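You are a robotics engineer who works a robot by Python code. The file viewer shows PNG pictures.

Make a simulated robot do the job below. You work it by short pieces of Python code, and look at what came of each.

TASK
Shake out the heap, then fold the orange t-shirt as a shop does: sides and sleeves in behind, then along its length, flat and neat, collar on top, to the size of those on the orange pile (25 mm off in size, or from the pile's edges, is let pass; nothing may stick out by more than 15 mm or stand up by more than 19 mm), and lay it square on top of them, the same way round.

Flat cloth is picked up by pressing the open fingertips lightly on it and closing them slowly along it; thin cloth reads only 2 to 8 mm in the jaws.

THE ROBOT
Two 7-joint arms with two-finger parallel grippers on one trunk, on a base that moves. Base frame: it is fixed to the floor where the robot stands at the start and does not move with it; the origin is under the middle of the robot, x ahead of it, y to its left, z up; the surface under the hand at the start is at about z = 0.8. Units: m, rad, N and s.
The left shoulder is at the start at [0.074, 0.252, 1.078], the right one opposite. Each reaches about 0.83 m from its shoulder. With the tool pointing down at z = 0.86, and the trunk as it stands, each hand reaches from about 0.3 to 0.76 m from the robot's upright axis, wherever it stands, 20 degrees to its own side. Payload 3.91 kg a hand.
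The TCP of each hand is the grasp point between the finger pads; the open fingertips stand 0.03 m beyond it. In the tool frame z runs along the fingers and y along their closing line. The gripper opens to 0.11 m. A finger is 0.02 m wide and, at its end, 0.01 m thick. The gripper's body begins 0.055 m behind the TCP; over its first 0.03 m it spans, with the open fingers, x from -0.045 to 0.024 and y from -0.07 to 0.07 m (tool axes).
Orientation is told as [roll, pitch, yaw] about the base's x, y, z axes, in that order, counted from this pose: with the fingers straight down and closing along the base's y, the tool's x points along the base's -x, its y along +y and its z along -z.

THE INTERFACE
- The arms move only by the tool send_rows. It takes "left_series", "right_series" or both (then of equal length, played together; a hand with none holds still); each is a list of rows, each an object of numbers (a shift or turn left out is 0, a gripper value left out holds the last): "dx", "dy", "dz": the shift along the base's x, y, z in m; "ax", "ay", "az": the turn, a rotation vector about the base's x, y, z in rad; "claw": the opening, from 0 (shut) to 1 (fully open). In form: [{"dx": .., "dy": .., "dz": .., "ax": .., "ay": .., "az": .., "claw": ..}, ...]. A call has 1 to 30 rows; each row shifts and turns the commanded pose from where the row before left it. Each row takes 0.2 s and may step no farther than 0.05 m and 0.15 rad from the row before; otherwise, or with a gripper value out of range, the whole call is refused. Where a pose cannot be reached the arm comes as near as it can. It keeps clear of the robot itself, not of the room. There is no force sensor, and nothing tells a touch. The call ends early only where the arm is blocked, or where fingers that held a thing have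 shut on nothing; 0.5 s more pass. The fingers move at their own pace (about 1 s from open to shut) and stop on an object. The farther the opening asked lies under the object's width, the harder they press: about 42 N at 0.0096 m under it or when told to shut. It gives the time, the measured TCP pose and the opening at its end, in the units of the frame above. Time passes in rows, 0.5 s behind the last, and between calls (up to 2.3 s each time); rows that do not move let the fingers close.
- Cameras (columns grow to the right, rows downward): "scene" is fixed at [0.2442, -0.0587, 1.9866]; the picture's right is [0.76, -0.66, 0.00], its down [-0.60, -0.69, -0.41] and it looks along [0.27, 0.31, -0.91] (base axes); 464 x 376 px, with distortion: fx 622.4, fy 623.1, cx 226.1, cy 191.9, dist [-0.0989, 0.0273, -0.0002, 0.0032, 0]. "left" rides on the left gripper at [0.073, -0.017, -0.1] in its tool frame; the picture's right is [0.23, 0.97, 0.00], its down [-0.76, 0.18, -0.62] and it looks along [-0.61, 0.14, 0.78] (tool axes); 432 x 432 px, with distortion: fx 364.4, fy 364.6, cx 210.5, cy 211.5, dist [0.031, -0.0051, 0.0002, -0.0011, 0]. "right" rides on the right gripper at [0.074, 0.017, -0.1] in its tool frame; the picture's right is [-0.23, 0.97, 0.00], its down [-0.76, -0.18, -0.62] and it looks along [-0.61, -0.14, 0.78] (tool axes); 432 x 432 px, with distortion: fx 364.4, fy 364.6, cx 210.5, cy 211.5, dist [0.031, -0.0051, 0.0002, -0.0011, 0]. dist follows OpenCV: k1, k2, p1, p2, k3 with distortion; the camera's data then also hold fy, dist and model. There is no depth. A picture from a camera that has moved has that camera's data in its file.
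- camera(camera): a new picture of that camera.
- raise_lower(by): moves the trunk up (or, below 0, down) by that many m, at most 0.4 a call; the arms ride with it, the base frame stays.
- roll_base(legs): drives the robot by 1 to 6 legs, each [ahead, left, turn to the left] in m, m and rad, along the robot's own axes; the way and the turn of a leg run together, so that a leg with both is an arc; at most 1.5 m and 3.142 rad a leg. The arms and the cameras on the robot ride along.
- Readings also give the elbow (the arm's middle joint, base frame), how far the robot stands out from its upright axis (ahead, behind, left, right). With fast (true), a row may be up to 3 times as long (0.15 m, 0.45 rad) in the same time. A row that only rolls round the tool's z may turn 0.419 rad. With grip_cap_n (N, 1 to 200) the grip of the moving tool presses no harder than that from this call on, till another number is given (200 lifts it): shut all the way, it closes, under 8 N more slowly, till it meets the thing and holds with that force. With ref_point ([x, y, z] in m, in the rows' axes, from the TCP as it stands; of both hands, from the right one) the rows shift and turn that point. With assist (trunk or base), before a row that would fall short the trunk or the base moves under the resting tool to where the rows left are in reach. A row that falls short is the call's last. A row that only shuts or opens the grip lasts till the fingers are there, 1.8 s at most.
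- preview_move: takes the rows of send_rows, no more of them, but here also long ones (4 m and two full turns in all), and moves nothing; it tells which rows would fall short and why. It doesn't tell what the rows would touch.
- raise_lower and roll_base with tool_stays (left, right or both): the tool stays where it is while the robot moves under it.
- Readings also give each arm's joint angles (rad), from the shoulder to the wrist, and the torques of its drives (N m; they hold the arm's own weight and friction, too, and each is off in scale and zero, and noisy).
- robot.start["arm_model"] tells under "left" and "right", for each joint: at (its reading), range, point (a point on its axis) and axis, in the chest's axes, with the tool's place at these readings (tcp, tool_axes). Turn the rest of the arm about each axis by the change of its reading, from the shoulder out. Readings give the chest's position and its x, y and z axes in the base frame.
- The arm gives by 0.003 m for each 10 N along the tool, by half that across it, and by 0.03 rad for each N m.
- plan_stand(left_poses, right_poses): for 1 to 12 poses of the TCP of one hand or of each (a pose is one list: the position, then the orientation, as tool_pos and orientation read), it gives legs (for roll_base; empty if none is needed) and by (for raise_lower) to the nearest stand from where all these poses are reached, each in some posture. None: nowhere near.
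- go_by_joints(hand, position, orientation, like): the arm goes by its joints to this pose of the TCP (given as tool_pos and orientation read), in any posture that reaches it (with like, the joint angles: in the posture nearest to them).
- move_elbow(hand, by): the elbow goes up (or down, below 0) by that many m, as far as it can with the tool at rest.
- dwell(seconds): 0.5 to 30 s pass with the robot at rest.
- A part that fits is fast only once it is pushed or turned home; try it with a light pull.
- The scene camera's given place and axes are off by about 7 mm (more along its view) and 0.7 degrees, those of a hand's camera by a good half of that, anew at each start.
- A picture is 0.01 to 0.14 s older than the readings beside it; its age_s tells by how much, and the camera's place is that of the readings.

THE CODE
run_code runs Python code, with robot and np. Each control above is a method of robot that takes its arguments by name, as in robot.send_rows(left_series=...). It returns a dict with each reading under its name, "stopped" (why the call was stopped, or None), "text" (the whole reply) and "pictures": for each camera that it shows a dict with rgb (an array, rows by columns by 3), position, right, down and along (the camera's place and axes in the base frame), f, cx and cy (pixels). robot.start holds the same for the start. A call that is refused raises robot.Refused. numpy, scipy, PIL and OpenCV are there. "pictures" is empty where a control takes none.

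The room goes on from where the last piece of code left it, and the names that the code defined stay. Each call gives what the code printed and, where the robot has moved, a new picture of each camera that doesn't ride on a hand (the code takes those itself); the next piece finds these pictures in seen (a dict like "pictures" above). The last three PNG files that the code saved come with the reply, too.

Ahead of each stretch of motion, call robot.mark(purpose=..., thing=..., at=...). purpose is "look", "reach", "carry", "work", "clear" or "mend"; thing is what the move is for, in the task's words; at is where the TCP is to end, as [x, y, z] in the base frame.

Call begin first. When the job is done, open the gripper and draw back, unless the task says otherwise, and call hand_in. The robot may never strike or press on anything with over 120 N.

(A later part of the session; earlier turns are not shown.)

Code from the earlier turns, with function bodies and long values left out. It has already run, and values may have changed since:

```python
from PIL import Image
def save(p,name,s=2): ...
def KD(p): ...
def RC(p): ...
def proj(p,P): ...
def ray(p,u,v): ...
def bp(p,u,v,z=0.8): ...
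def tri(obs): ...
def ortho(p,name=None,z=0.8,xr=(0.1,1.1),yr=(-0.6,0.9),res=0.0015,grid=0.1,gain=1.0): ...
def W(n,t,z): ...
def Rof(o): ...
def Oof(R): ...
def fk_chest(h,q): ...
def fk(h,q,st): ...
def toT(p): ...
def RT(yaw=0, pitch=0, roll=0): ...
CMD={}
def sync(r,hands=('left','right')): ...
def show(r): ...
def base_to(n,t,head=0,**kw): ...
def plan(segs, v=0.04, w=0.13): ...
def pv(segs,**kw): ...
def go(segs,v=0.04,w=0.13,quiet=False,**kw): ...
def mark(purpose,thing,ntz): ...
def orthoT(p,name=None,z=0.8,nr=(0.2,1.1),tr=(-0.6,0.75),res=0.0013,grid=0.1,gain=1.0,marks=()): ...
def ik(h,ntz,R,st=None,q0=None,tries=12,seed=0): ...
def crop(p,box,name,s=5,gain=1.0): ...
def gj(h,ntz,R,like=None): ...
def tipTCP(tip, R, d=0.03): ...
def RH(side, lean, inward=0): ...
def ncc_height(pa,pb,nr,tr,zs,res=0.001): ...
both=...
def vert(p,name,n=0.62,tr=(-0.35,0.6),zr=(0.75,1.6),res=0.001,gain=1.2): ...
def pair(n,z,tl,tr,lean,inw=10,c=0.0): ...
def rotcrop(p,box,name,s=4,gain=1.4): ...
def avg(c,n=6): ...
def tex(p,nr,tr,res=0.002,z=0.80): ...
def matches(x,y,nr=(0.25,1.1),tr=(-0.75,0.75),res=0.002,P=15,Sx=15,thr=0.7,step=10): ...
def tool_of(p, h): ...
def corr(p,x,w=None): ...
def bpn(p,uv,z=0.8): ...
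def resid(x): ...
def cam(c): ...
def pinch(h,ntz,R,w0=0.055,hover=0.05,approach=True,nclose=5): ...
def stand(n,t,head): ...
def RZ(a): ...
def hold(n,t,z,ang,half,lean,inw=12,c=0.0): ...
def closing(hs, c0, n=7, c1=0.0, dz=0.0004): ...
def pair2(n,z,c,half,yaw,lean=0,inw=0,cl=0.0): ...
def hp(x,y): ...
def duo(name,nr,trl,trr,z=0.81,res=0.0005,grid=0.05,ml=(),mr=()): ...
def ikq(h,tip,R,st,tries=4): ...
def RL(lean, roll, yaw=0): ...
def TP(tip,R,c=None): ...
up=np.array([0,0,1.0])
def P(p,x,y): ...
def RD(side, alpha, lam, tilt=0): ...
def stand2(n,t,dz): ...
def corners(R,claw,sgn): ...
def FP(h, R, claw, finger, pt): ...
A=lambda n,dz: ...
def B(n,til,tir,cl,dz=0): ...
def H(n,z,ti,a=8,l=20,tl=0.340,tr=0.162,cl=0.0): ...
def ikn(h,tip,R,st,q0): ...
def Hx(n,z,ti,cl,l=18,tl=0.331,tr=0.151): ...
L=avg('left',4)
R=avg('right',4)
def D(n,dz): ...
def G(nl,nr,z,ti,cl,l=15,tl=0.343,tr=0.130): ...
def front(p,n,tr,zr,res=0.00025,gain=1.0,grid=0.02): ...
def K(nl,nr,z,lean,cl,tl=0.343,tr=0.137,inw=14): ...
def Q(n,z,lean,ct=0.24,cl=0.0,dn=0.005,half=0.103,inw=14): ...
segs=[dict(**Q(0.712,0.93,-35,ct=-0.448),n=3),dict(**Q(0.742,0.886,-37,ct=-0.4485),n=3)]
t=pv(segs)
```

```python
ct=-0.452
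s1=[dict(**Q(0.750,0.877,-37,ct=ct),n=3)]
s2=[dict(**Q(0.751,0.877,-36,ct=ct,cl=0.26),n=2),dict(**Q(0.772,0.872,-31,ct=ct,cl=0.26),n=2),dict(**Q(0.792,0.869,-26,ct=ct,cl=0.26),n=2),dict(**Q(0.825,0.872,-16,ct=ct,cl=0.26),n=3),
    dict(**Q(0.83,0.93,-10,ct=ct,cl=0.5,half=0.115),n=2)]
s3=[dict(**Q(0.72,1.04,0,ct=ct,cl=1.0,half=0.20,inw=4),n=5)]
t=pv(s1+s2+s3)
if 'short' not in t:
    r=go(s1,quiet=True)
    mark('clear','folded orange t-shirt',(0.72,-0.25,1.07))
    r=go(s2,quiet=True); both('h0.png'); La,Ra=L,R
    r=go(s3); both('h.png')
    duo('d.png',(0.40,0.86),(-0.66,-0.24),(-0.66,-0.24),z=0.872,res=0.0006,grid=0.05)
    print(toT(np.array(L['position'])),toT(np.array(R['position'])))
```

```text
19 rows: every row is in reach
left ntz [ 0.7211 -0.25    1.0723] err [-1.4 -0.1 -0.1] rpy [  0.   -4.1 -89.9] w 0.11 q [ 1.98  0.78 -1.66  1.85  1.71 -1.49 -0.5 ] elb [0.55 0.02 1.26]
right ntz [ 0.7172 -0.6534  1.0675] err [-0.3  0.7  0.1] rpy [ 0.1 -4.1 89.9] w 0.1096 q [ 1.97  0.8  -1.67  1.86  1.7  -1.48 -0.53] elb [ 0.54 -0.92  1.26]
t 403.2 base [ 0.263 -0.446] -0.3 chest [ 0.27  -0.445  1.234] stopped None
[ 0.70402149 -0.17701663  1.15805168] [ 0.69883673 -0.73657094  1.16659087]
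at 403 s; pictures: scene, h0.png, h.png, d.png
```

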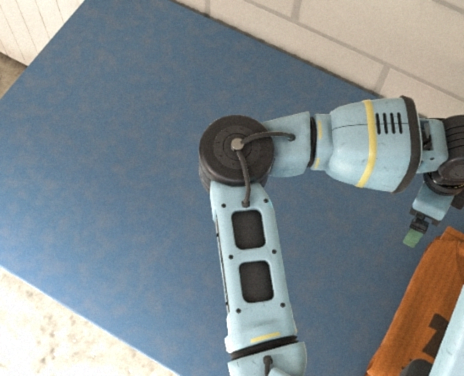

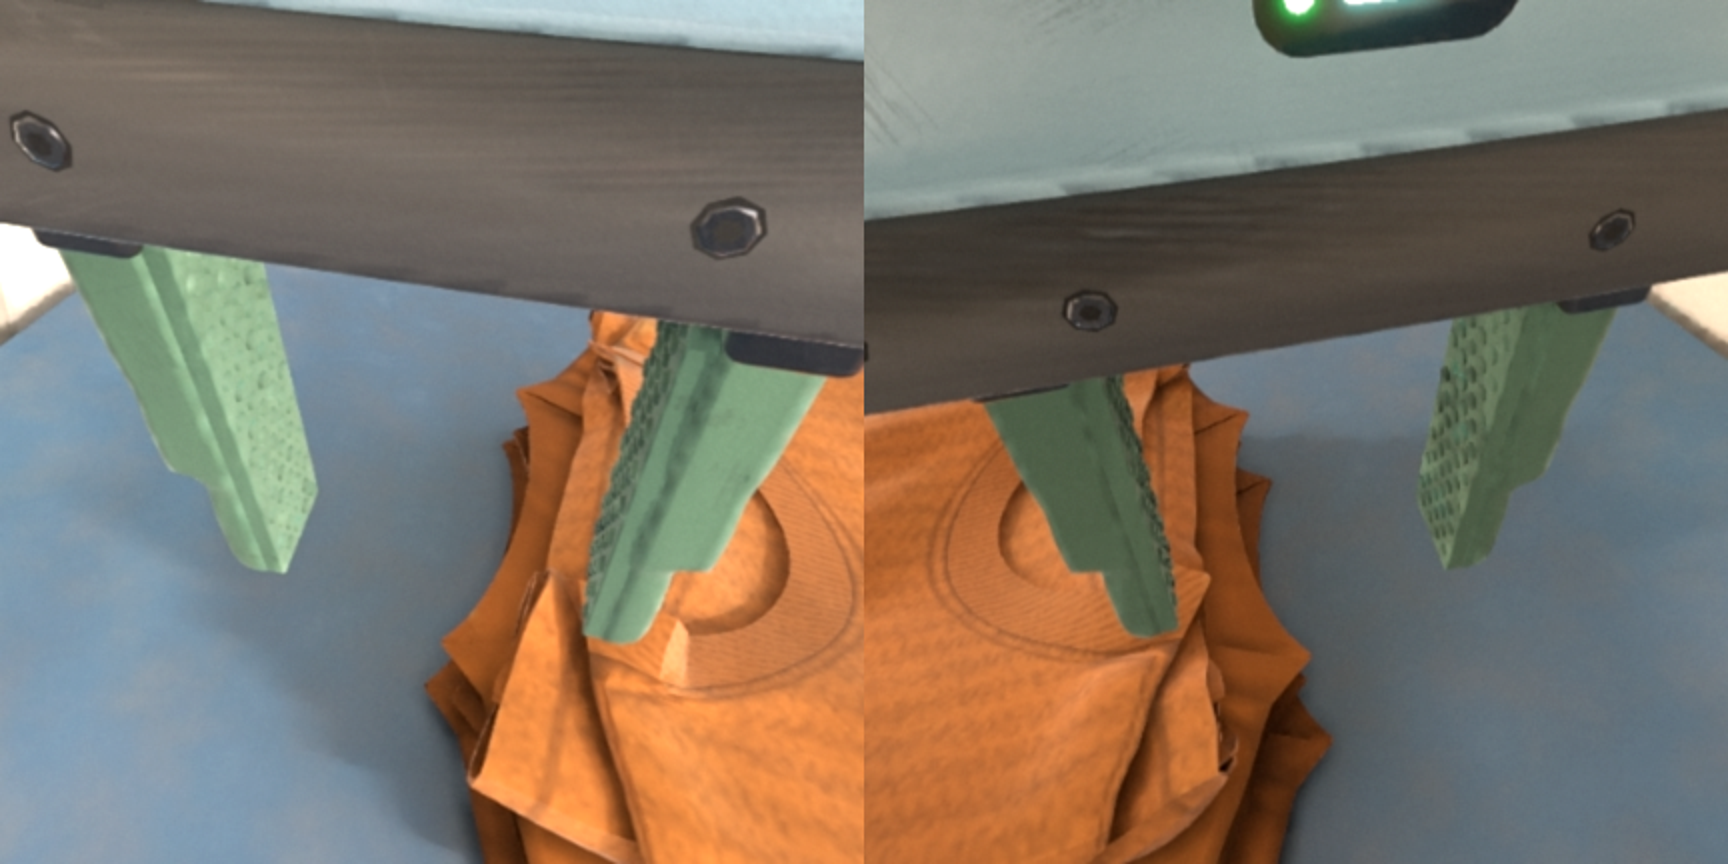

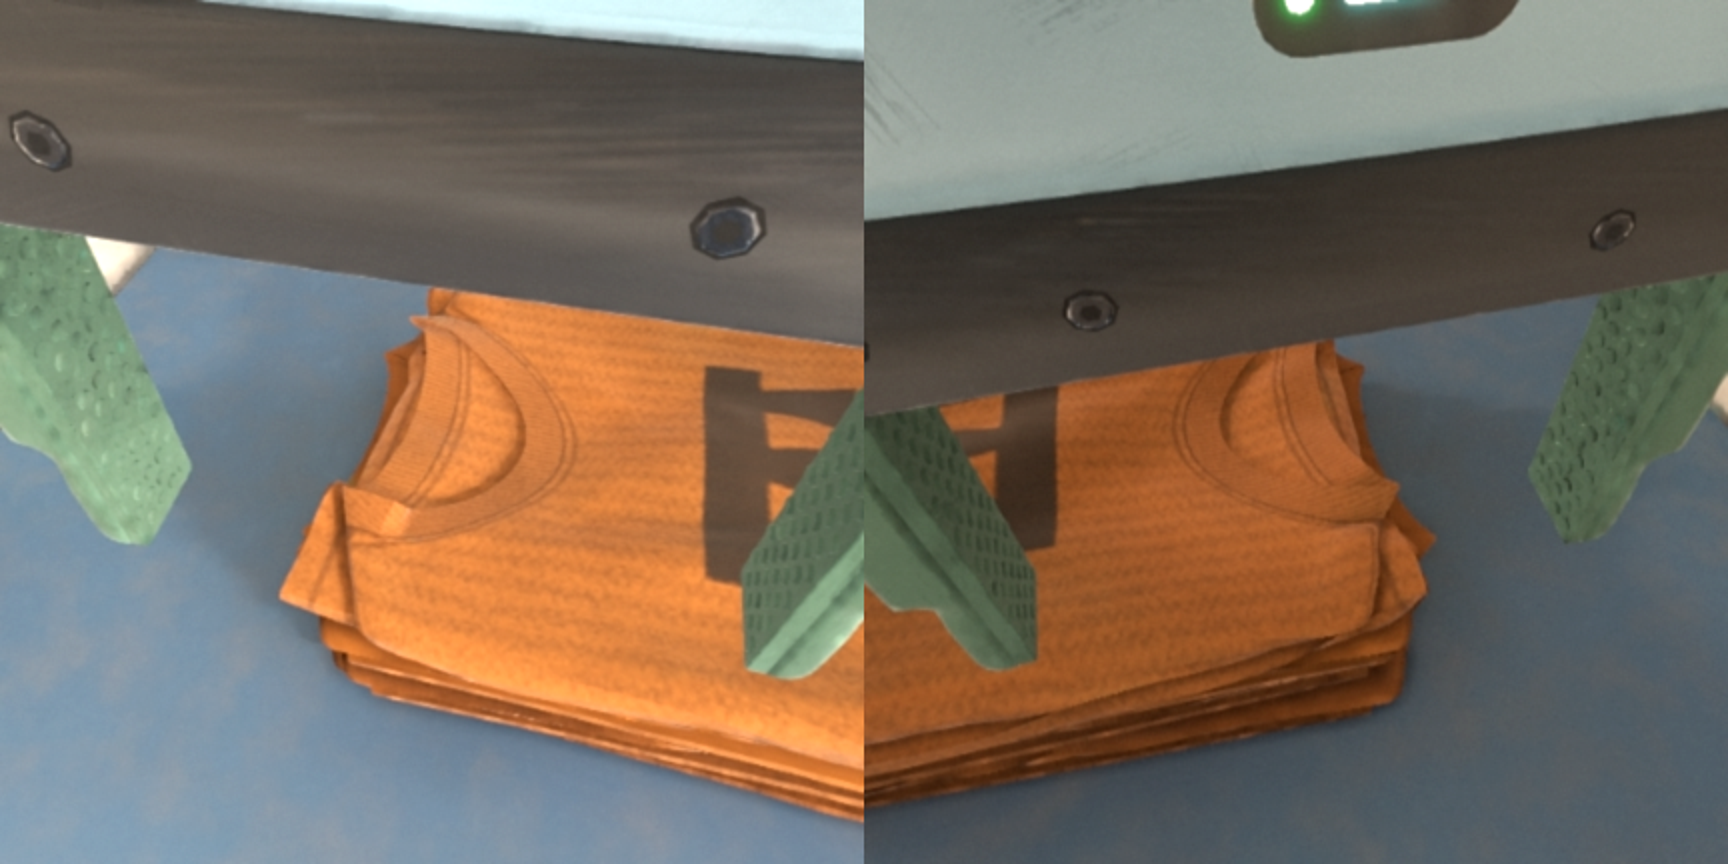

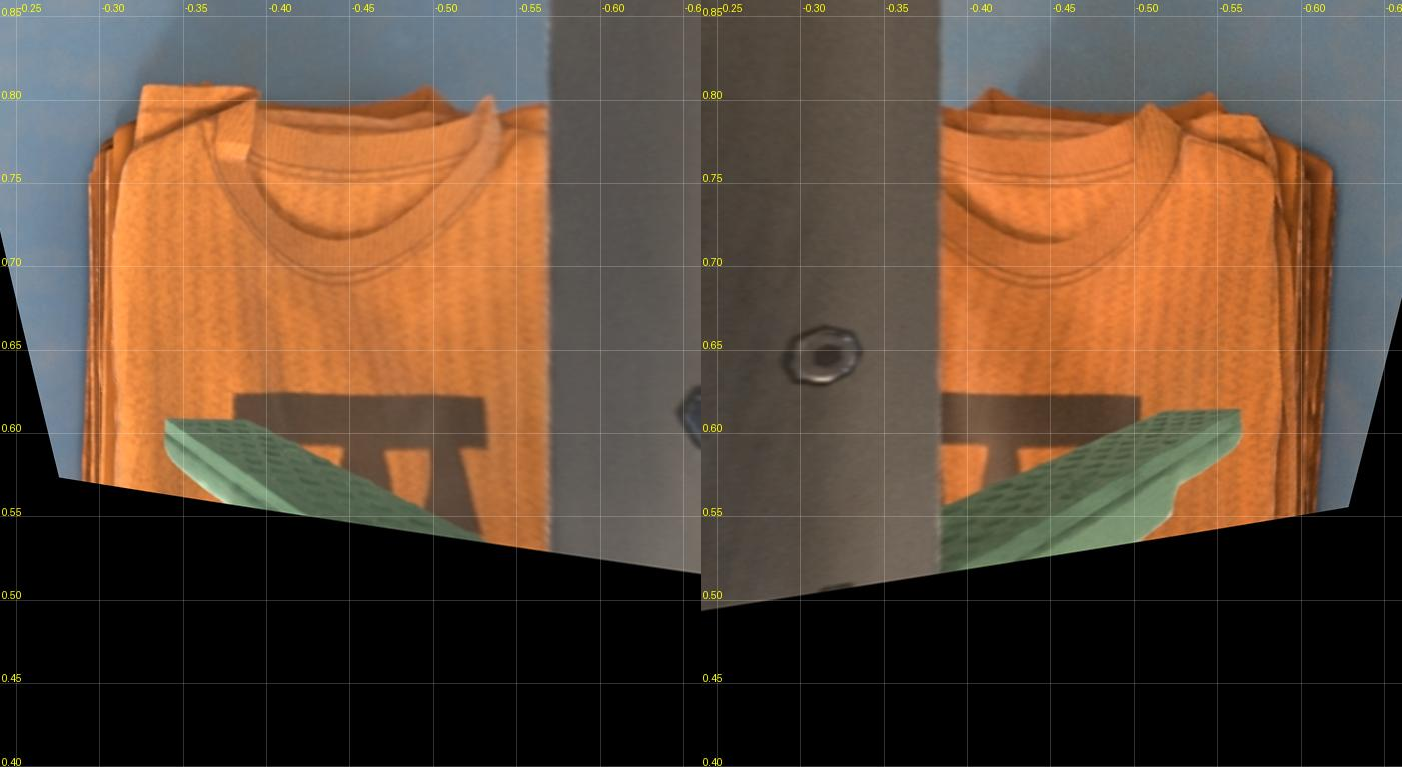

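```python
L=avg('left',4); R=avg('right',4); Lb,Rb=L,R
def T3(*o):
    X,e=tri([(p,)+tuple(hp(x,y)) for p,x,y in o]); return toT(X).round(4),np.round(np.abs(np.array(e)).max(),1)
print('L hem outer corner',T3((L,280,598),(La,470,779)))
print('L hem inner corner',T3((L,330,487),(La,545,572)))
print('R hem corner',T3((R,1426,592),(Ra,1235,762)))
print('R neck point',T3((R,1398,483),(Ra,1211,571),(L,411,320)))
print('R shoulder-neck',T3((R,1380,523),(Ra,1165,652)))
print('pile R neck point',T3((R,1436,540),(Ra,1311,657),(L,386,353)))
print('pile L neck point',T3((La,443,643),(Ra,1248,412),(R,1363,368)))
print('rib kink',T3((L,412,510),(La,688,628)))
print('print top right',T3((L,706,367),(R,1055,545)))
print('front rib low',T3((L,577,440),(R,1174,420)))
orthoT(La,'_a.jpg',z=0.875,nr=(0.74,0.85),tr=(-0.43,-0.29),res=0.00018,grid=0.02,gain=1.1); a=np.array(Image.open('_a.jpg'))
orthoT(Ra,'_a.jpg',z=0.875,nr=(0.74,0.85),tr=(-0.61,-0.47),res=0.00018,grid=0.02,gain=1.4); b=np.array(Image.open('_a.jpg'))
Image.fromarray(np.hstack([a,b])).save('z.png')
duo('d.png',(0.72,0.85),(-0.43,-0.28),(-0.62,-0.47),z=0.875,res=0.0002,grid=0.02)
print(toT(np.array(La['position'])),toT(np.array(Ra['position'])))
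```

```text
L hem outer corner (array([ 0.8086, -0.3279,  0.8717]), np.float64(4.1))
L hem inner corner (array([ 0.8017, -0.3798,  0.8896]), np.float64(3.3))
R hem corner (array([ 0.7924, -0.568 ,  0.8639]), np.float64(1.4))
R neck point (array([ 0.7967, -0.5166,  0.8826]), np.float64(2.1))
R shoulder-neck (array([ 0.7798, -0.5341,  0.8758]), np.float64(1.7))
pile R neck point (array([ 0.817 , -0.5284,  0.8429]), np.float64(1.8))
pile L neck point (array([ 0.8196, -0.3842,  0.8422]), np.float64(1.7))
rib kink (array([ 0.7611, -0.3782,  0.8872]), np.float64(4.6))
print top right (array([ 0.6254, -0.5131,  0.8845]), np.float64(0.6))
front rib low (array([ 0.6898, -0.4421,  0.8825]), np.float64(0.0))
[ 0.8323444  -0.24286601  1.03432062] [ 0.82809508 -0.67314946  1.04095192]
at 403 s; pictures: z.png, d.png
```

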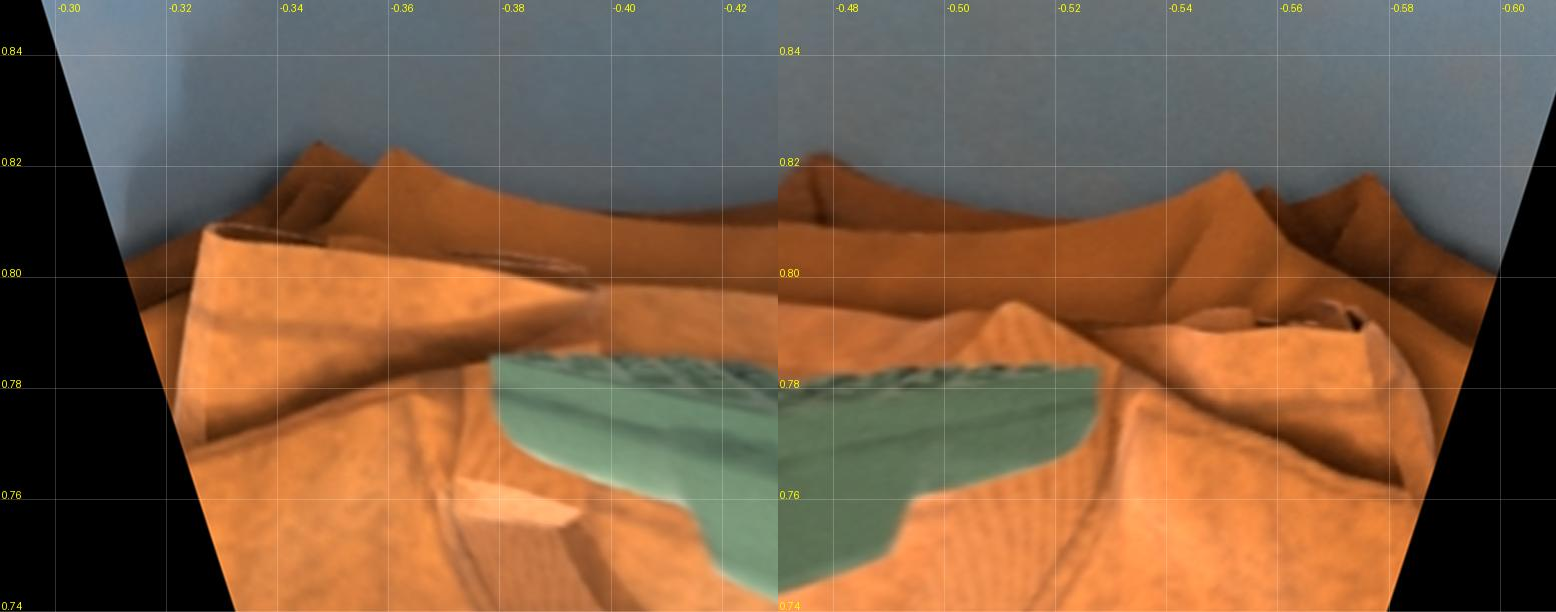

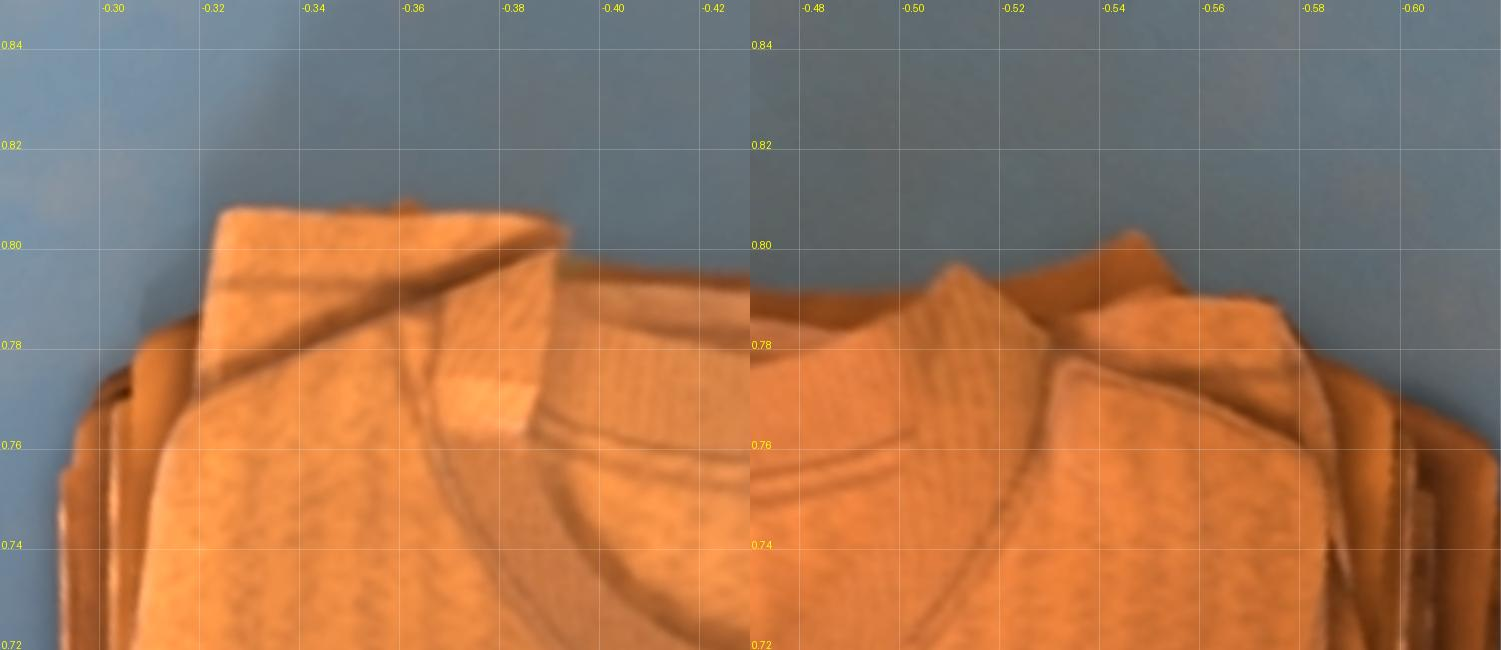

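```python
Rl=RD('left',20,15,-15); Rr=RD('right',20,15,-15)
gl=np.array([0.7685,-0.345,0.872]); gr=np.array([0.7625,-0.555,0.865])
segs=[dict(left=TP(gl+0.035*up,Rl,0.26),right=TP(gr+0.035*up,Rr,0.26),n=5),dict(left=TP(gl,Rl,0.26),right=TP(gr,Rr,0.26),n=3)]
for h,Rq,g in(('left',Rl,gl),('right',Rr,gr)):
    sg=1 if toT(Rq[:,1])[0]>0 else -1; z0=tipTCP(g,Rq)[2]
    print(h,'far',(z0+corners(Rq,0.26,sg)[:,2].min()).round(4),'near',(z0+corners(Rq,0.26,-sg)[:,2].min()).round(4))
t=pv(segs)
if 'short' not in t:
    mark('mend','orange t-shirt: shoulders, to cover the hem',segs[-1]['left'][0])
    r=go(segs); both('h.png')
```

```text
left far 0.8633 near 0.873
right far 0.8563 near 0.866
8 rows: every row is in reach
left ntz [ 0.7713 -0.3356  0.9025] err [-1.9 -0.4  2.5] rpy [-14.7 -14.9 -70.1] w 0.0286 q [ 1.61  0.49 -1.68  1.34  1.78 -1.19 -0.48] elb [ 0.59 -0.06  1.16]
right ntz [ 0.7661 -0.5633  0.8952] err [-1.1  1.4  2.2] rpy [ 15.  -15.1  70.3] w 0.0288 q [ 1.6   0.5  -1.68  1.35  1.78 -1.18 -0.51] elb [ 0.58 -0.83  1.16]
t 405.2 base [ 0.263 -0.446] -0.3 chest [ 0.269 -0.445  1.233] stopped None
at 405 s; pictures: scene, h.png
```

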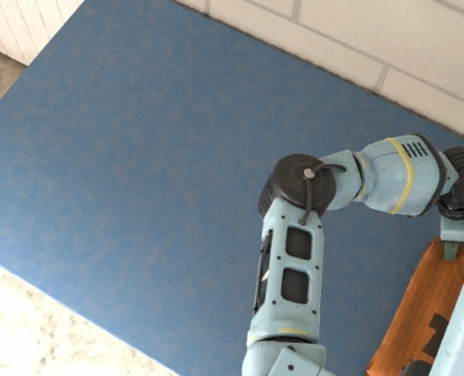

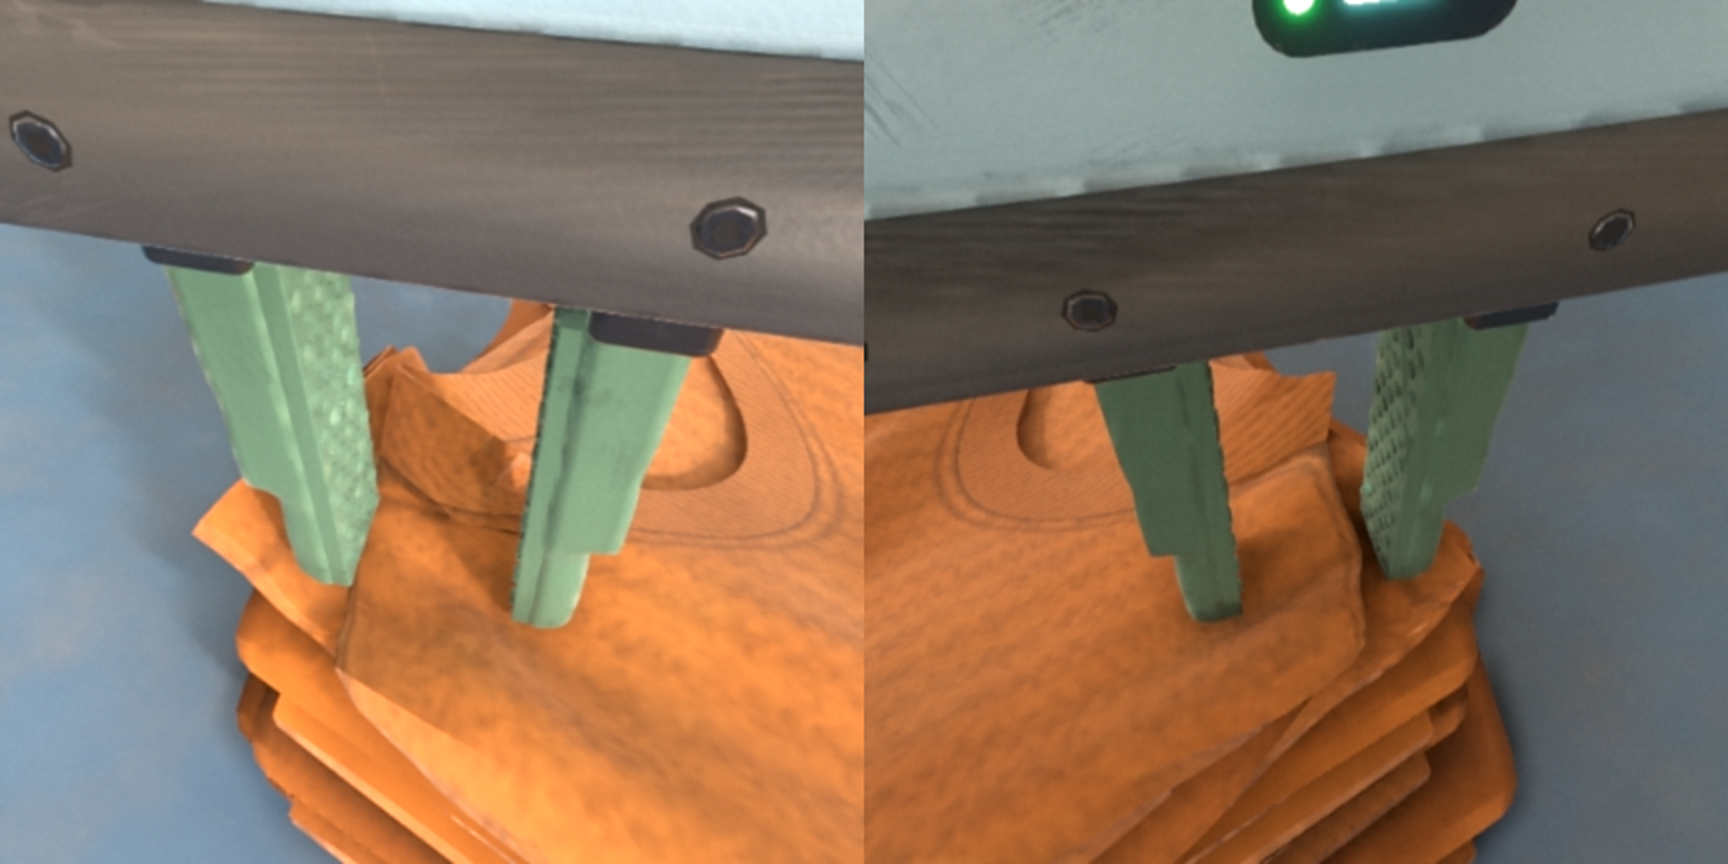

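```python
ul=np.array([np.cos(np.radians(20)),np.sin(np.radians(20)),0]); ur=ul*[1,-1,1]
def Cc(s,cl,c0,dz=0):
    pl=gl+(-0.0138+s)*ul; pr=gr+(-0.0138+s)*ur
    a=FP('left',Rl,cl,'near',(pl[0],pl[1],0.8725+dz)); b=FP('right',Rr,cl,'near',(pr[0],pr[1],0.8655+dz))
    return dict(left=(a[0],Rl,(c0,cl)),right=(b[0],Rr,(c0,cl)))
segs=[dict(**Cc(0.010,0.13,0.26),n=2),dict(**Cc(0.020,0.0,0.13),n=2),dict(left=(None,None,0.0),right=(None,None,0.0),n=2),dict(**Cc(0.020,0.0,0.0,0.022),n=2)]
t=pv(segs)
if 'short' not in t:
    r=go(segs); both('h.png')
```

```text
8 rows: every row is in reach
left ntz [ 0.7773 -0.3325  0.9241] err [-1.8  0.7 -1. ] rpy [-14.9 -15.1 -70. ] w 0.0 q [ 1.65  0.5  -1.68  1.35  1.82 -1.22 -0.48] elb [ 0.59 -0.06  1.17]
right ntz [ 0.7722 -0.5654  0.918 ] err [-0.9  1.4 -0.1] rpy [ 14.8 -15.2  70.2] w 0.0022 q [ 1.63  0.51 -1.66  1.36  1.8  -1.22 -0.5 ] elb [ 0.59 -0.84  1.17]
t 407.4 base [ 0.263 -0.446] -0.3 chest [ 0.27  -0.445  1.234] stopped None
at 407 s; pictures: scene, h.png
```

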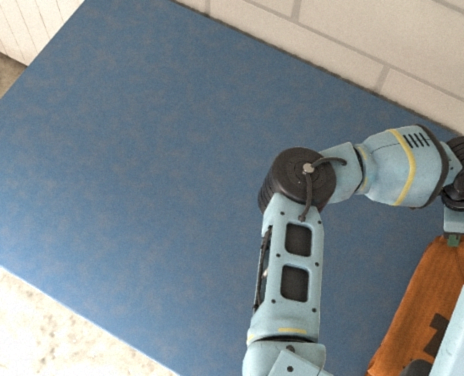

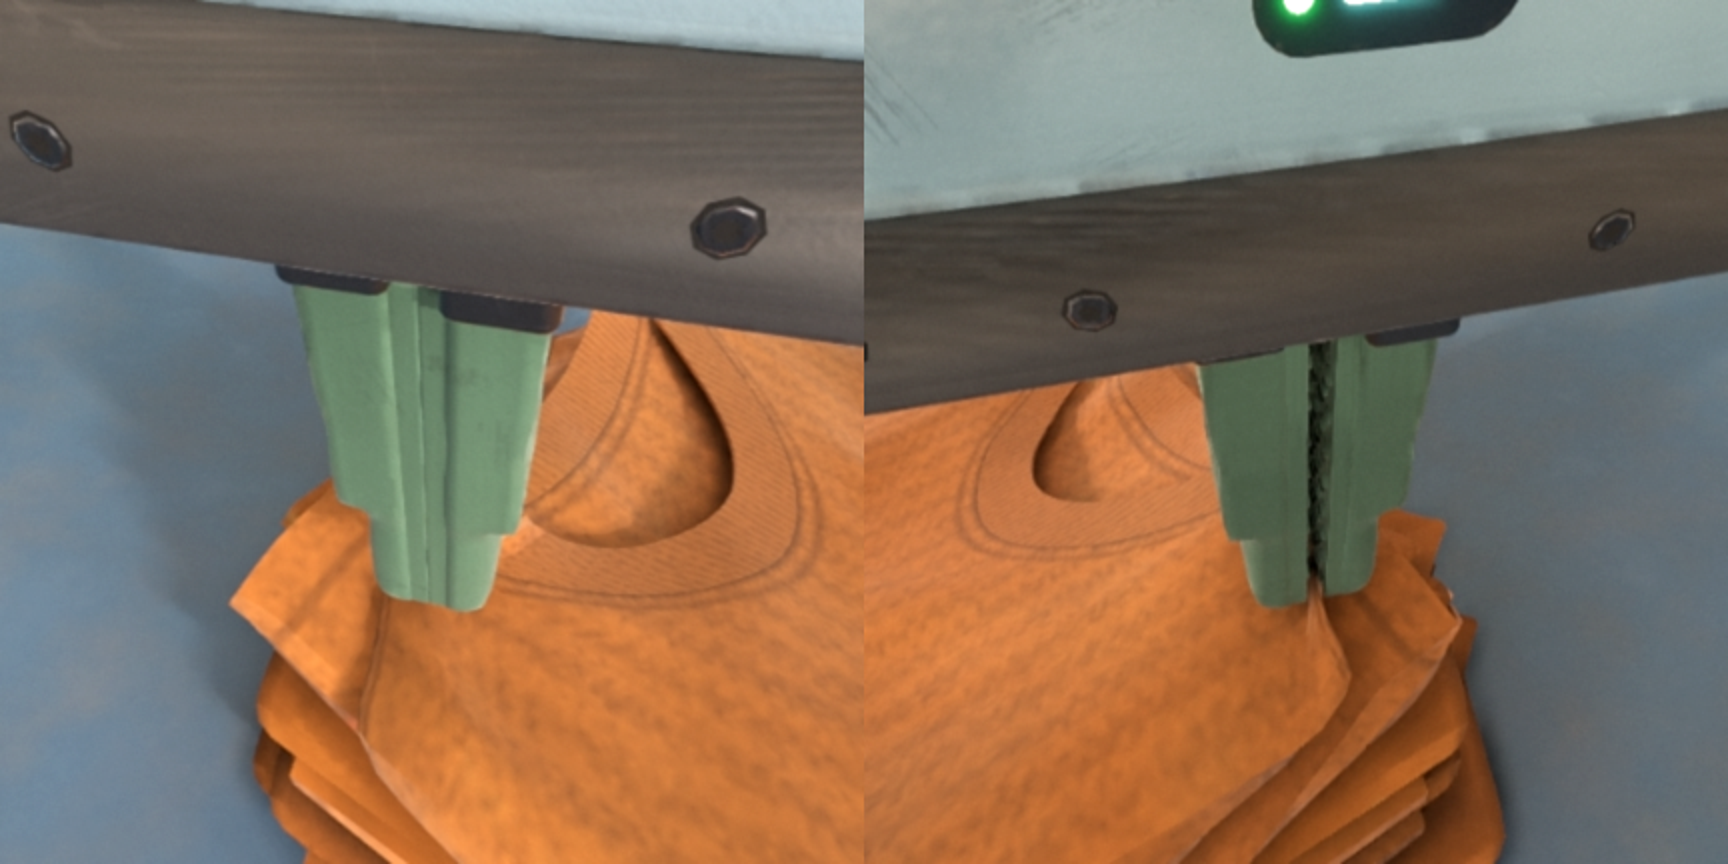

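```python
orthoT(L,'d.png',z=0.872,nr=(0.72,0.84),tr=(-0.42,-0.29),res=0.00018,grid=0.02,gain=1.1)
Rl=RD('left',20,15,-7); gl=np.array([0.7695,-0.343,0.872])
pl=gl-0.0155*ul
a=FP('left',Rl,0.29,'near',(pl[0],pl[1],0.8685))
print('far',a[0][2]+corners(Rl,0.29,1)[:,2].min())
segs=[dict(left=(np.array(a[0])+0.022*up,Rl,0.29),n=2),dict(left=a,n=3)]
t=pv(segs)
if 'short' not in t:
    r=go(segs); both('h.png')
```

```text
far 0.86356766833305
5 rows: every row is in reach
left ntz [ 0.7691 -0.3346  0.8999] err [-1.7  0.2  1.9] rpy [ -7.1 -15.2 -70.1] w 0.0319 q [ 1.64  0.53 -1.73  1.48  1.63 -1.08 -0.34] elb [ 0.59 -0.05  1.17]
right ntz [ 0.7718 -0.5657  0.9181] err [-1.3  1.1  0. ] rpy [ 14.7 -15.2  70.3] w 0.0022 q [ 1.63  0.51 -1.66  1.36  1.8  -1.22 -0.5 ] elb [ 0.59 -0.84  1.17]
t 409.1 base [ 0.263 -0.446] -0.3 chest [ 0.269 -0.445  1.234] stopped None
at 409 s; pictures: scene, d.png, h.png
```

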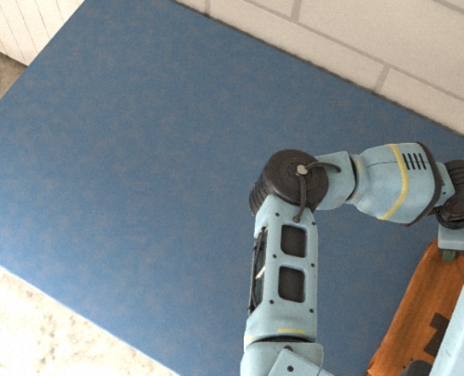

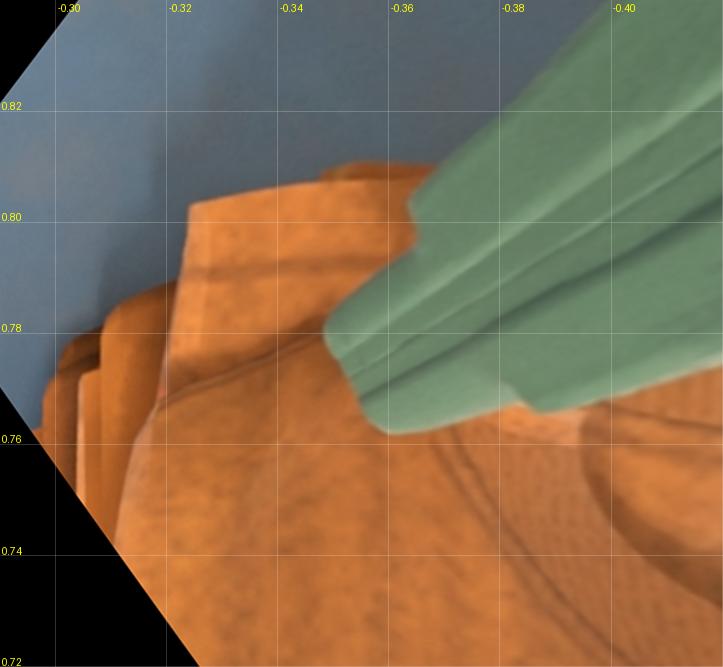

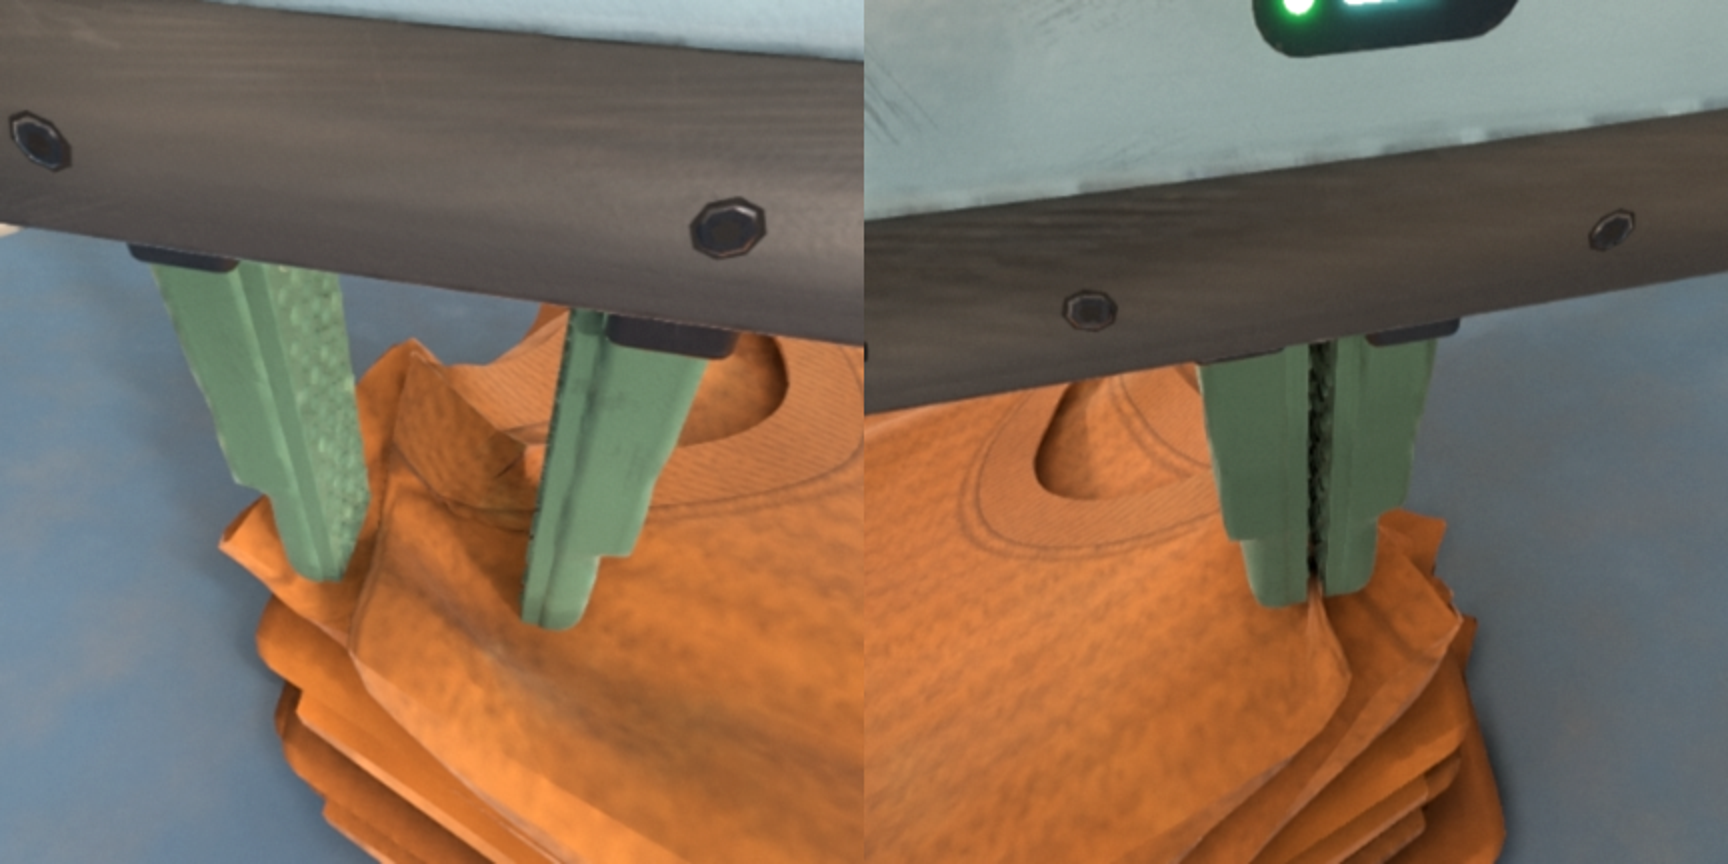

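```python
import inspect
both('h.png')
print(gl,ul,ur)
```

```text
[ 0.7695 -0.343   0.872 ] [0.93969262 0.34202014 0.        ] [ 0.93969262 -0.34202014  0.        ]
at 412 s; pictures: h.png
```

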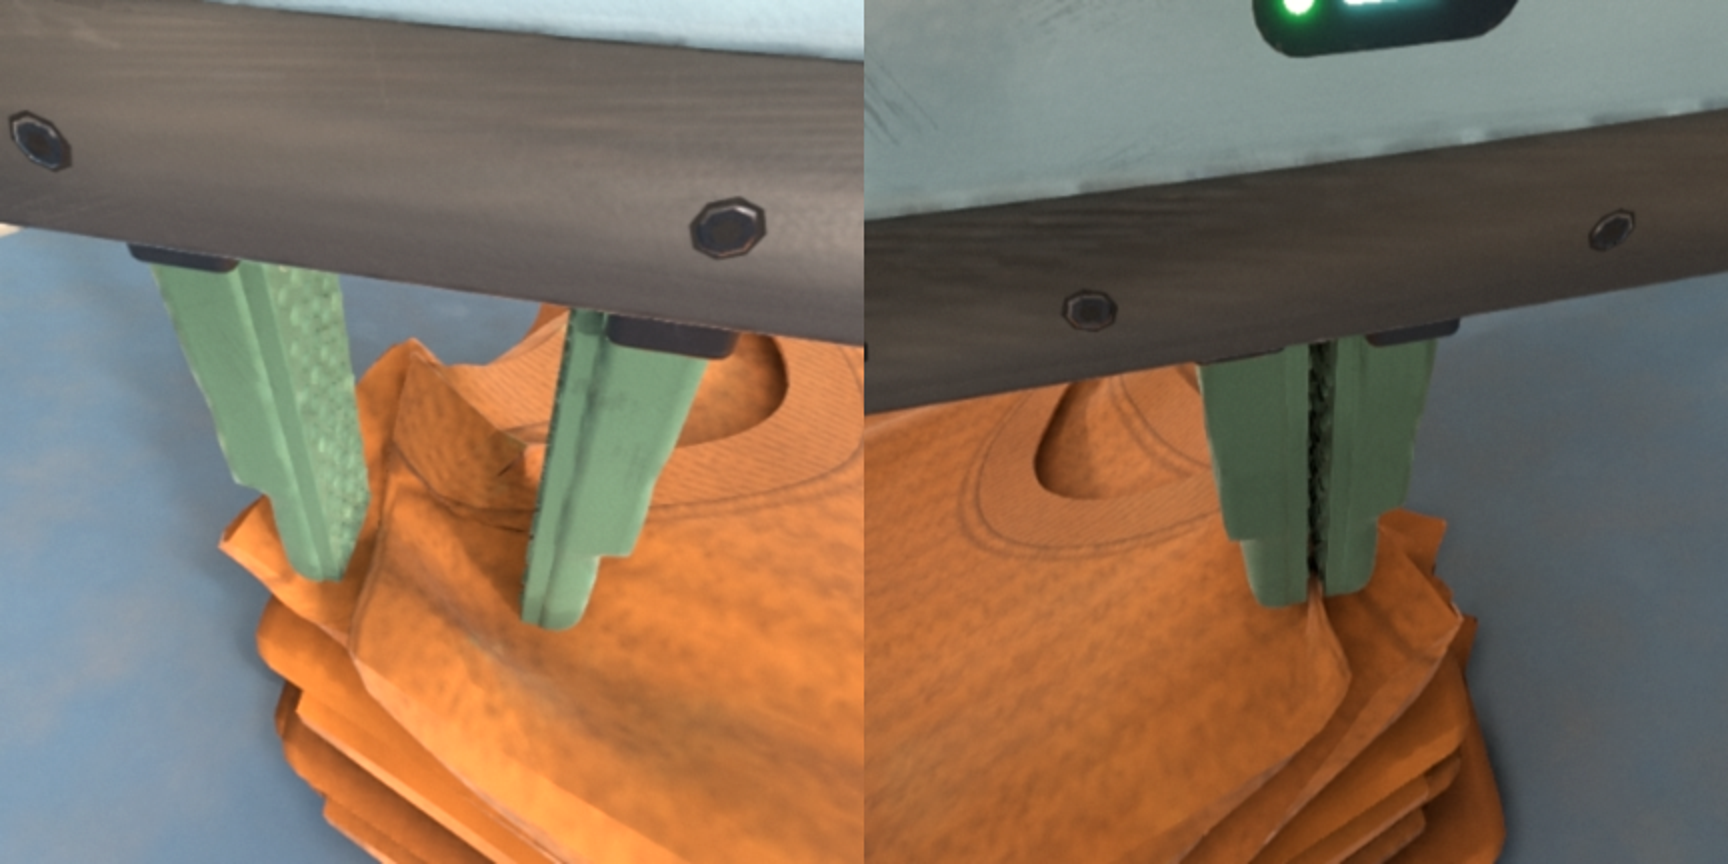

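```python
mark('mend','orange t-shirt, left shoulder',(0.775,-0.335,0.92))
segs=[]
for s,cl in((0.011,0.145),(0.022,0.0)):
    p=gl+(-0.0155+s)*ul
    segs.append(dict(left=FP('left',Rl,cl,'near',(p[0],p[1],0.868)),n=2))
segs.append(dict(left=(None,None,0.0),n=2))
pos=np.array(segs[1]['left'][0])+[0,0,0.022]
segs.append(dict(left=(tuple(pos),Rl,0.0),n=2))
print(segs[1]['left'][0],pos)
t=pv(segs)
if 'short' not in t:
    r=go(segs); both('h.png')
```

```text
(np.float64(0.7764077486454193), np.float64(-0.332284491146709), np.float64(0.8993499693006506)) [ 0.77640775 -0.33228449  0.92134997]
8 rows: every row is in reach
left ntz [ 0.7757 -0.3312  0.9207] err [-0.7  1.1 -0.6] rpy [ -6.9 -15.  -70.1] w 0.0031 q [ 1.69  0.54 -1.73  1.48  1.67 -1.11 -0.34] elb [ 0.59 -0.05  1.18]
right ntz [ 0.7722 -0.5656  0.9179] err [-0.8  1.2 -0.2] rpy [ 14.7 -15.2  70.2] w 0.0022 q [ 1.63  0.51 -1.66  1.36  1.8  -1.22 -0.49] elb [ 0.59 -0.84  1.17]
t 414.3 base [ 0.263 -0.446] -0.3 chest [ 0.27  -0.445  1.233] stopped None
at 414 s; pictures: scene, h.png
```

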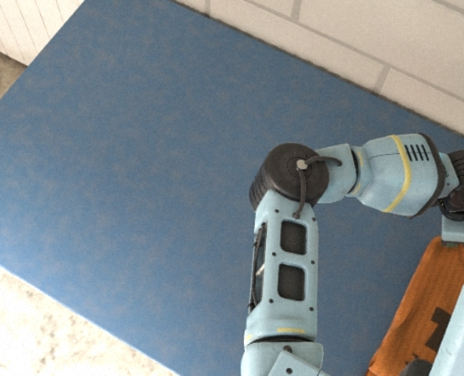

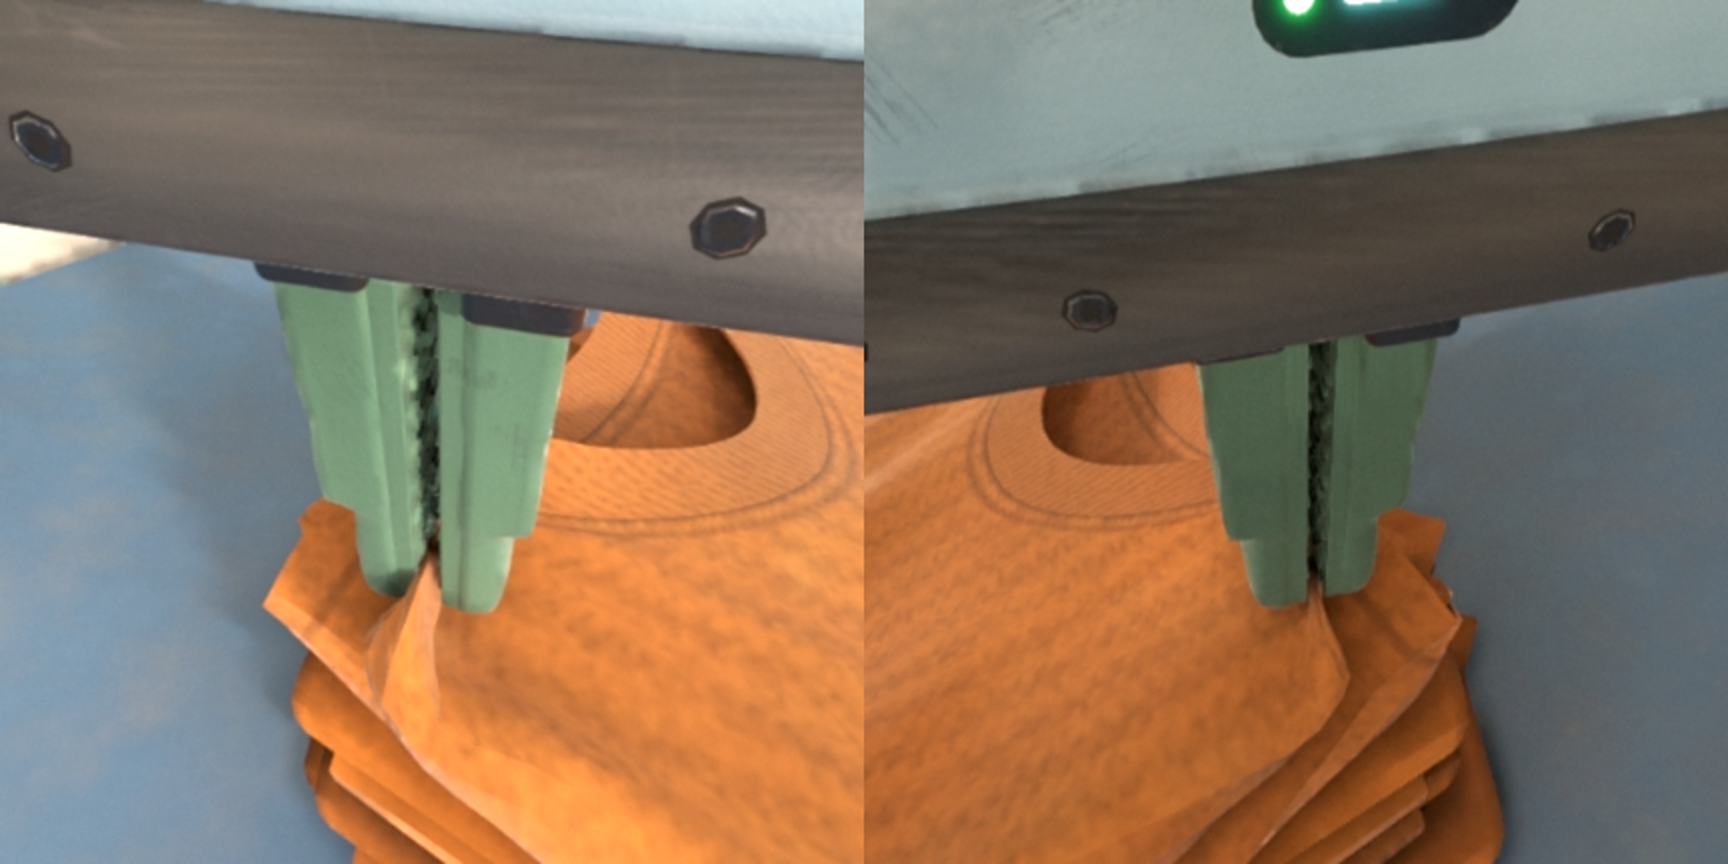

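```python
for h,Rm in(('left',Rl),('right',Rr)): print(h,CMD[h][0], toT(Rm[:,2]*0.03))
L0,R0_=L,R
S0=avg('scene',4)
mark('mend','orange t-shirt, shoulders',(0.797,-0.331,0.915))
segs=[dict(left=((0.787,-0.331,0.937),Rl,0.0),right=((0.784,-0.568,0.935),Rr,0.0),n=2),
      dict(left=((0.799,-0.330,0.930),Rl,0.0),right=((0.796,-0.568,0.928),Rr,0.0),n=2),
      dict(left=((0.800,-0.330,0.915),Rl,0.0),right=((0.797,-0.568,0.912),Rr,0.0),n=2)]
t=pv(segs)
if 'short' not in t:
    r=go(segs); both('h.png')
```

```text
left [ 0.84323262 -0.04669819  0.92134997] [-0.00079975 -0.00849238 -0.02876178]
right [ 0.92030137 -0.26823905  0.91807857] [-0.00473116  0.00970333 -0.02799038]
6 rows: every row is in reach
left ntz [ 0.7997 -0.3297  0.914 ] err [-0.3  0.3 -1. ] rpy [ -7.  -15.1 -70.1] w 0.0031 q [ 1.66  0.49 -1.7   1.35  1.69 -1.13 -0.43] elb [ 0.59 -0.06  1.17]
right ntz [ 0.7957 -0.5669  0.9122] err [-1.3  1.1  0.2] rpy [ 14.8 -15.2  70.3] w 0.0022 q [ 1.63  0.45 -1.66  1.22  1.83 -1.24 -0.58] elb [ 0.59 -0.82  1.16]
t 416.5 base [ 0.263 -0.446] -0.3 chest [ 0.27  -0.445  1.233] stopped None
at 417 s; pictures: scene, h.png
```

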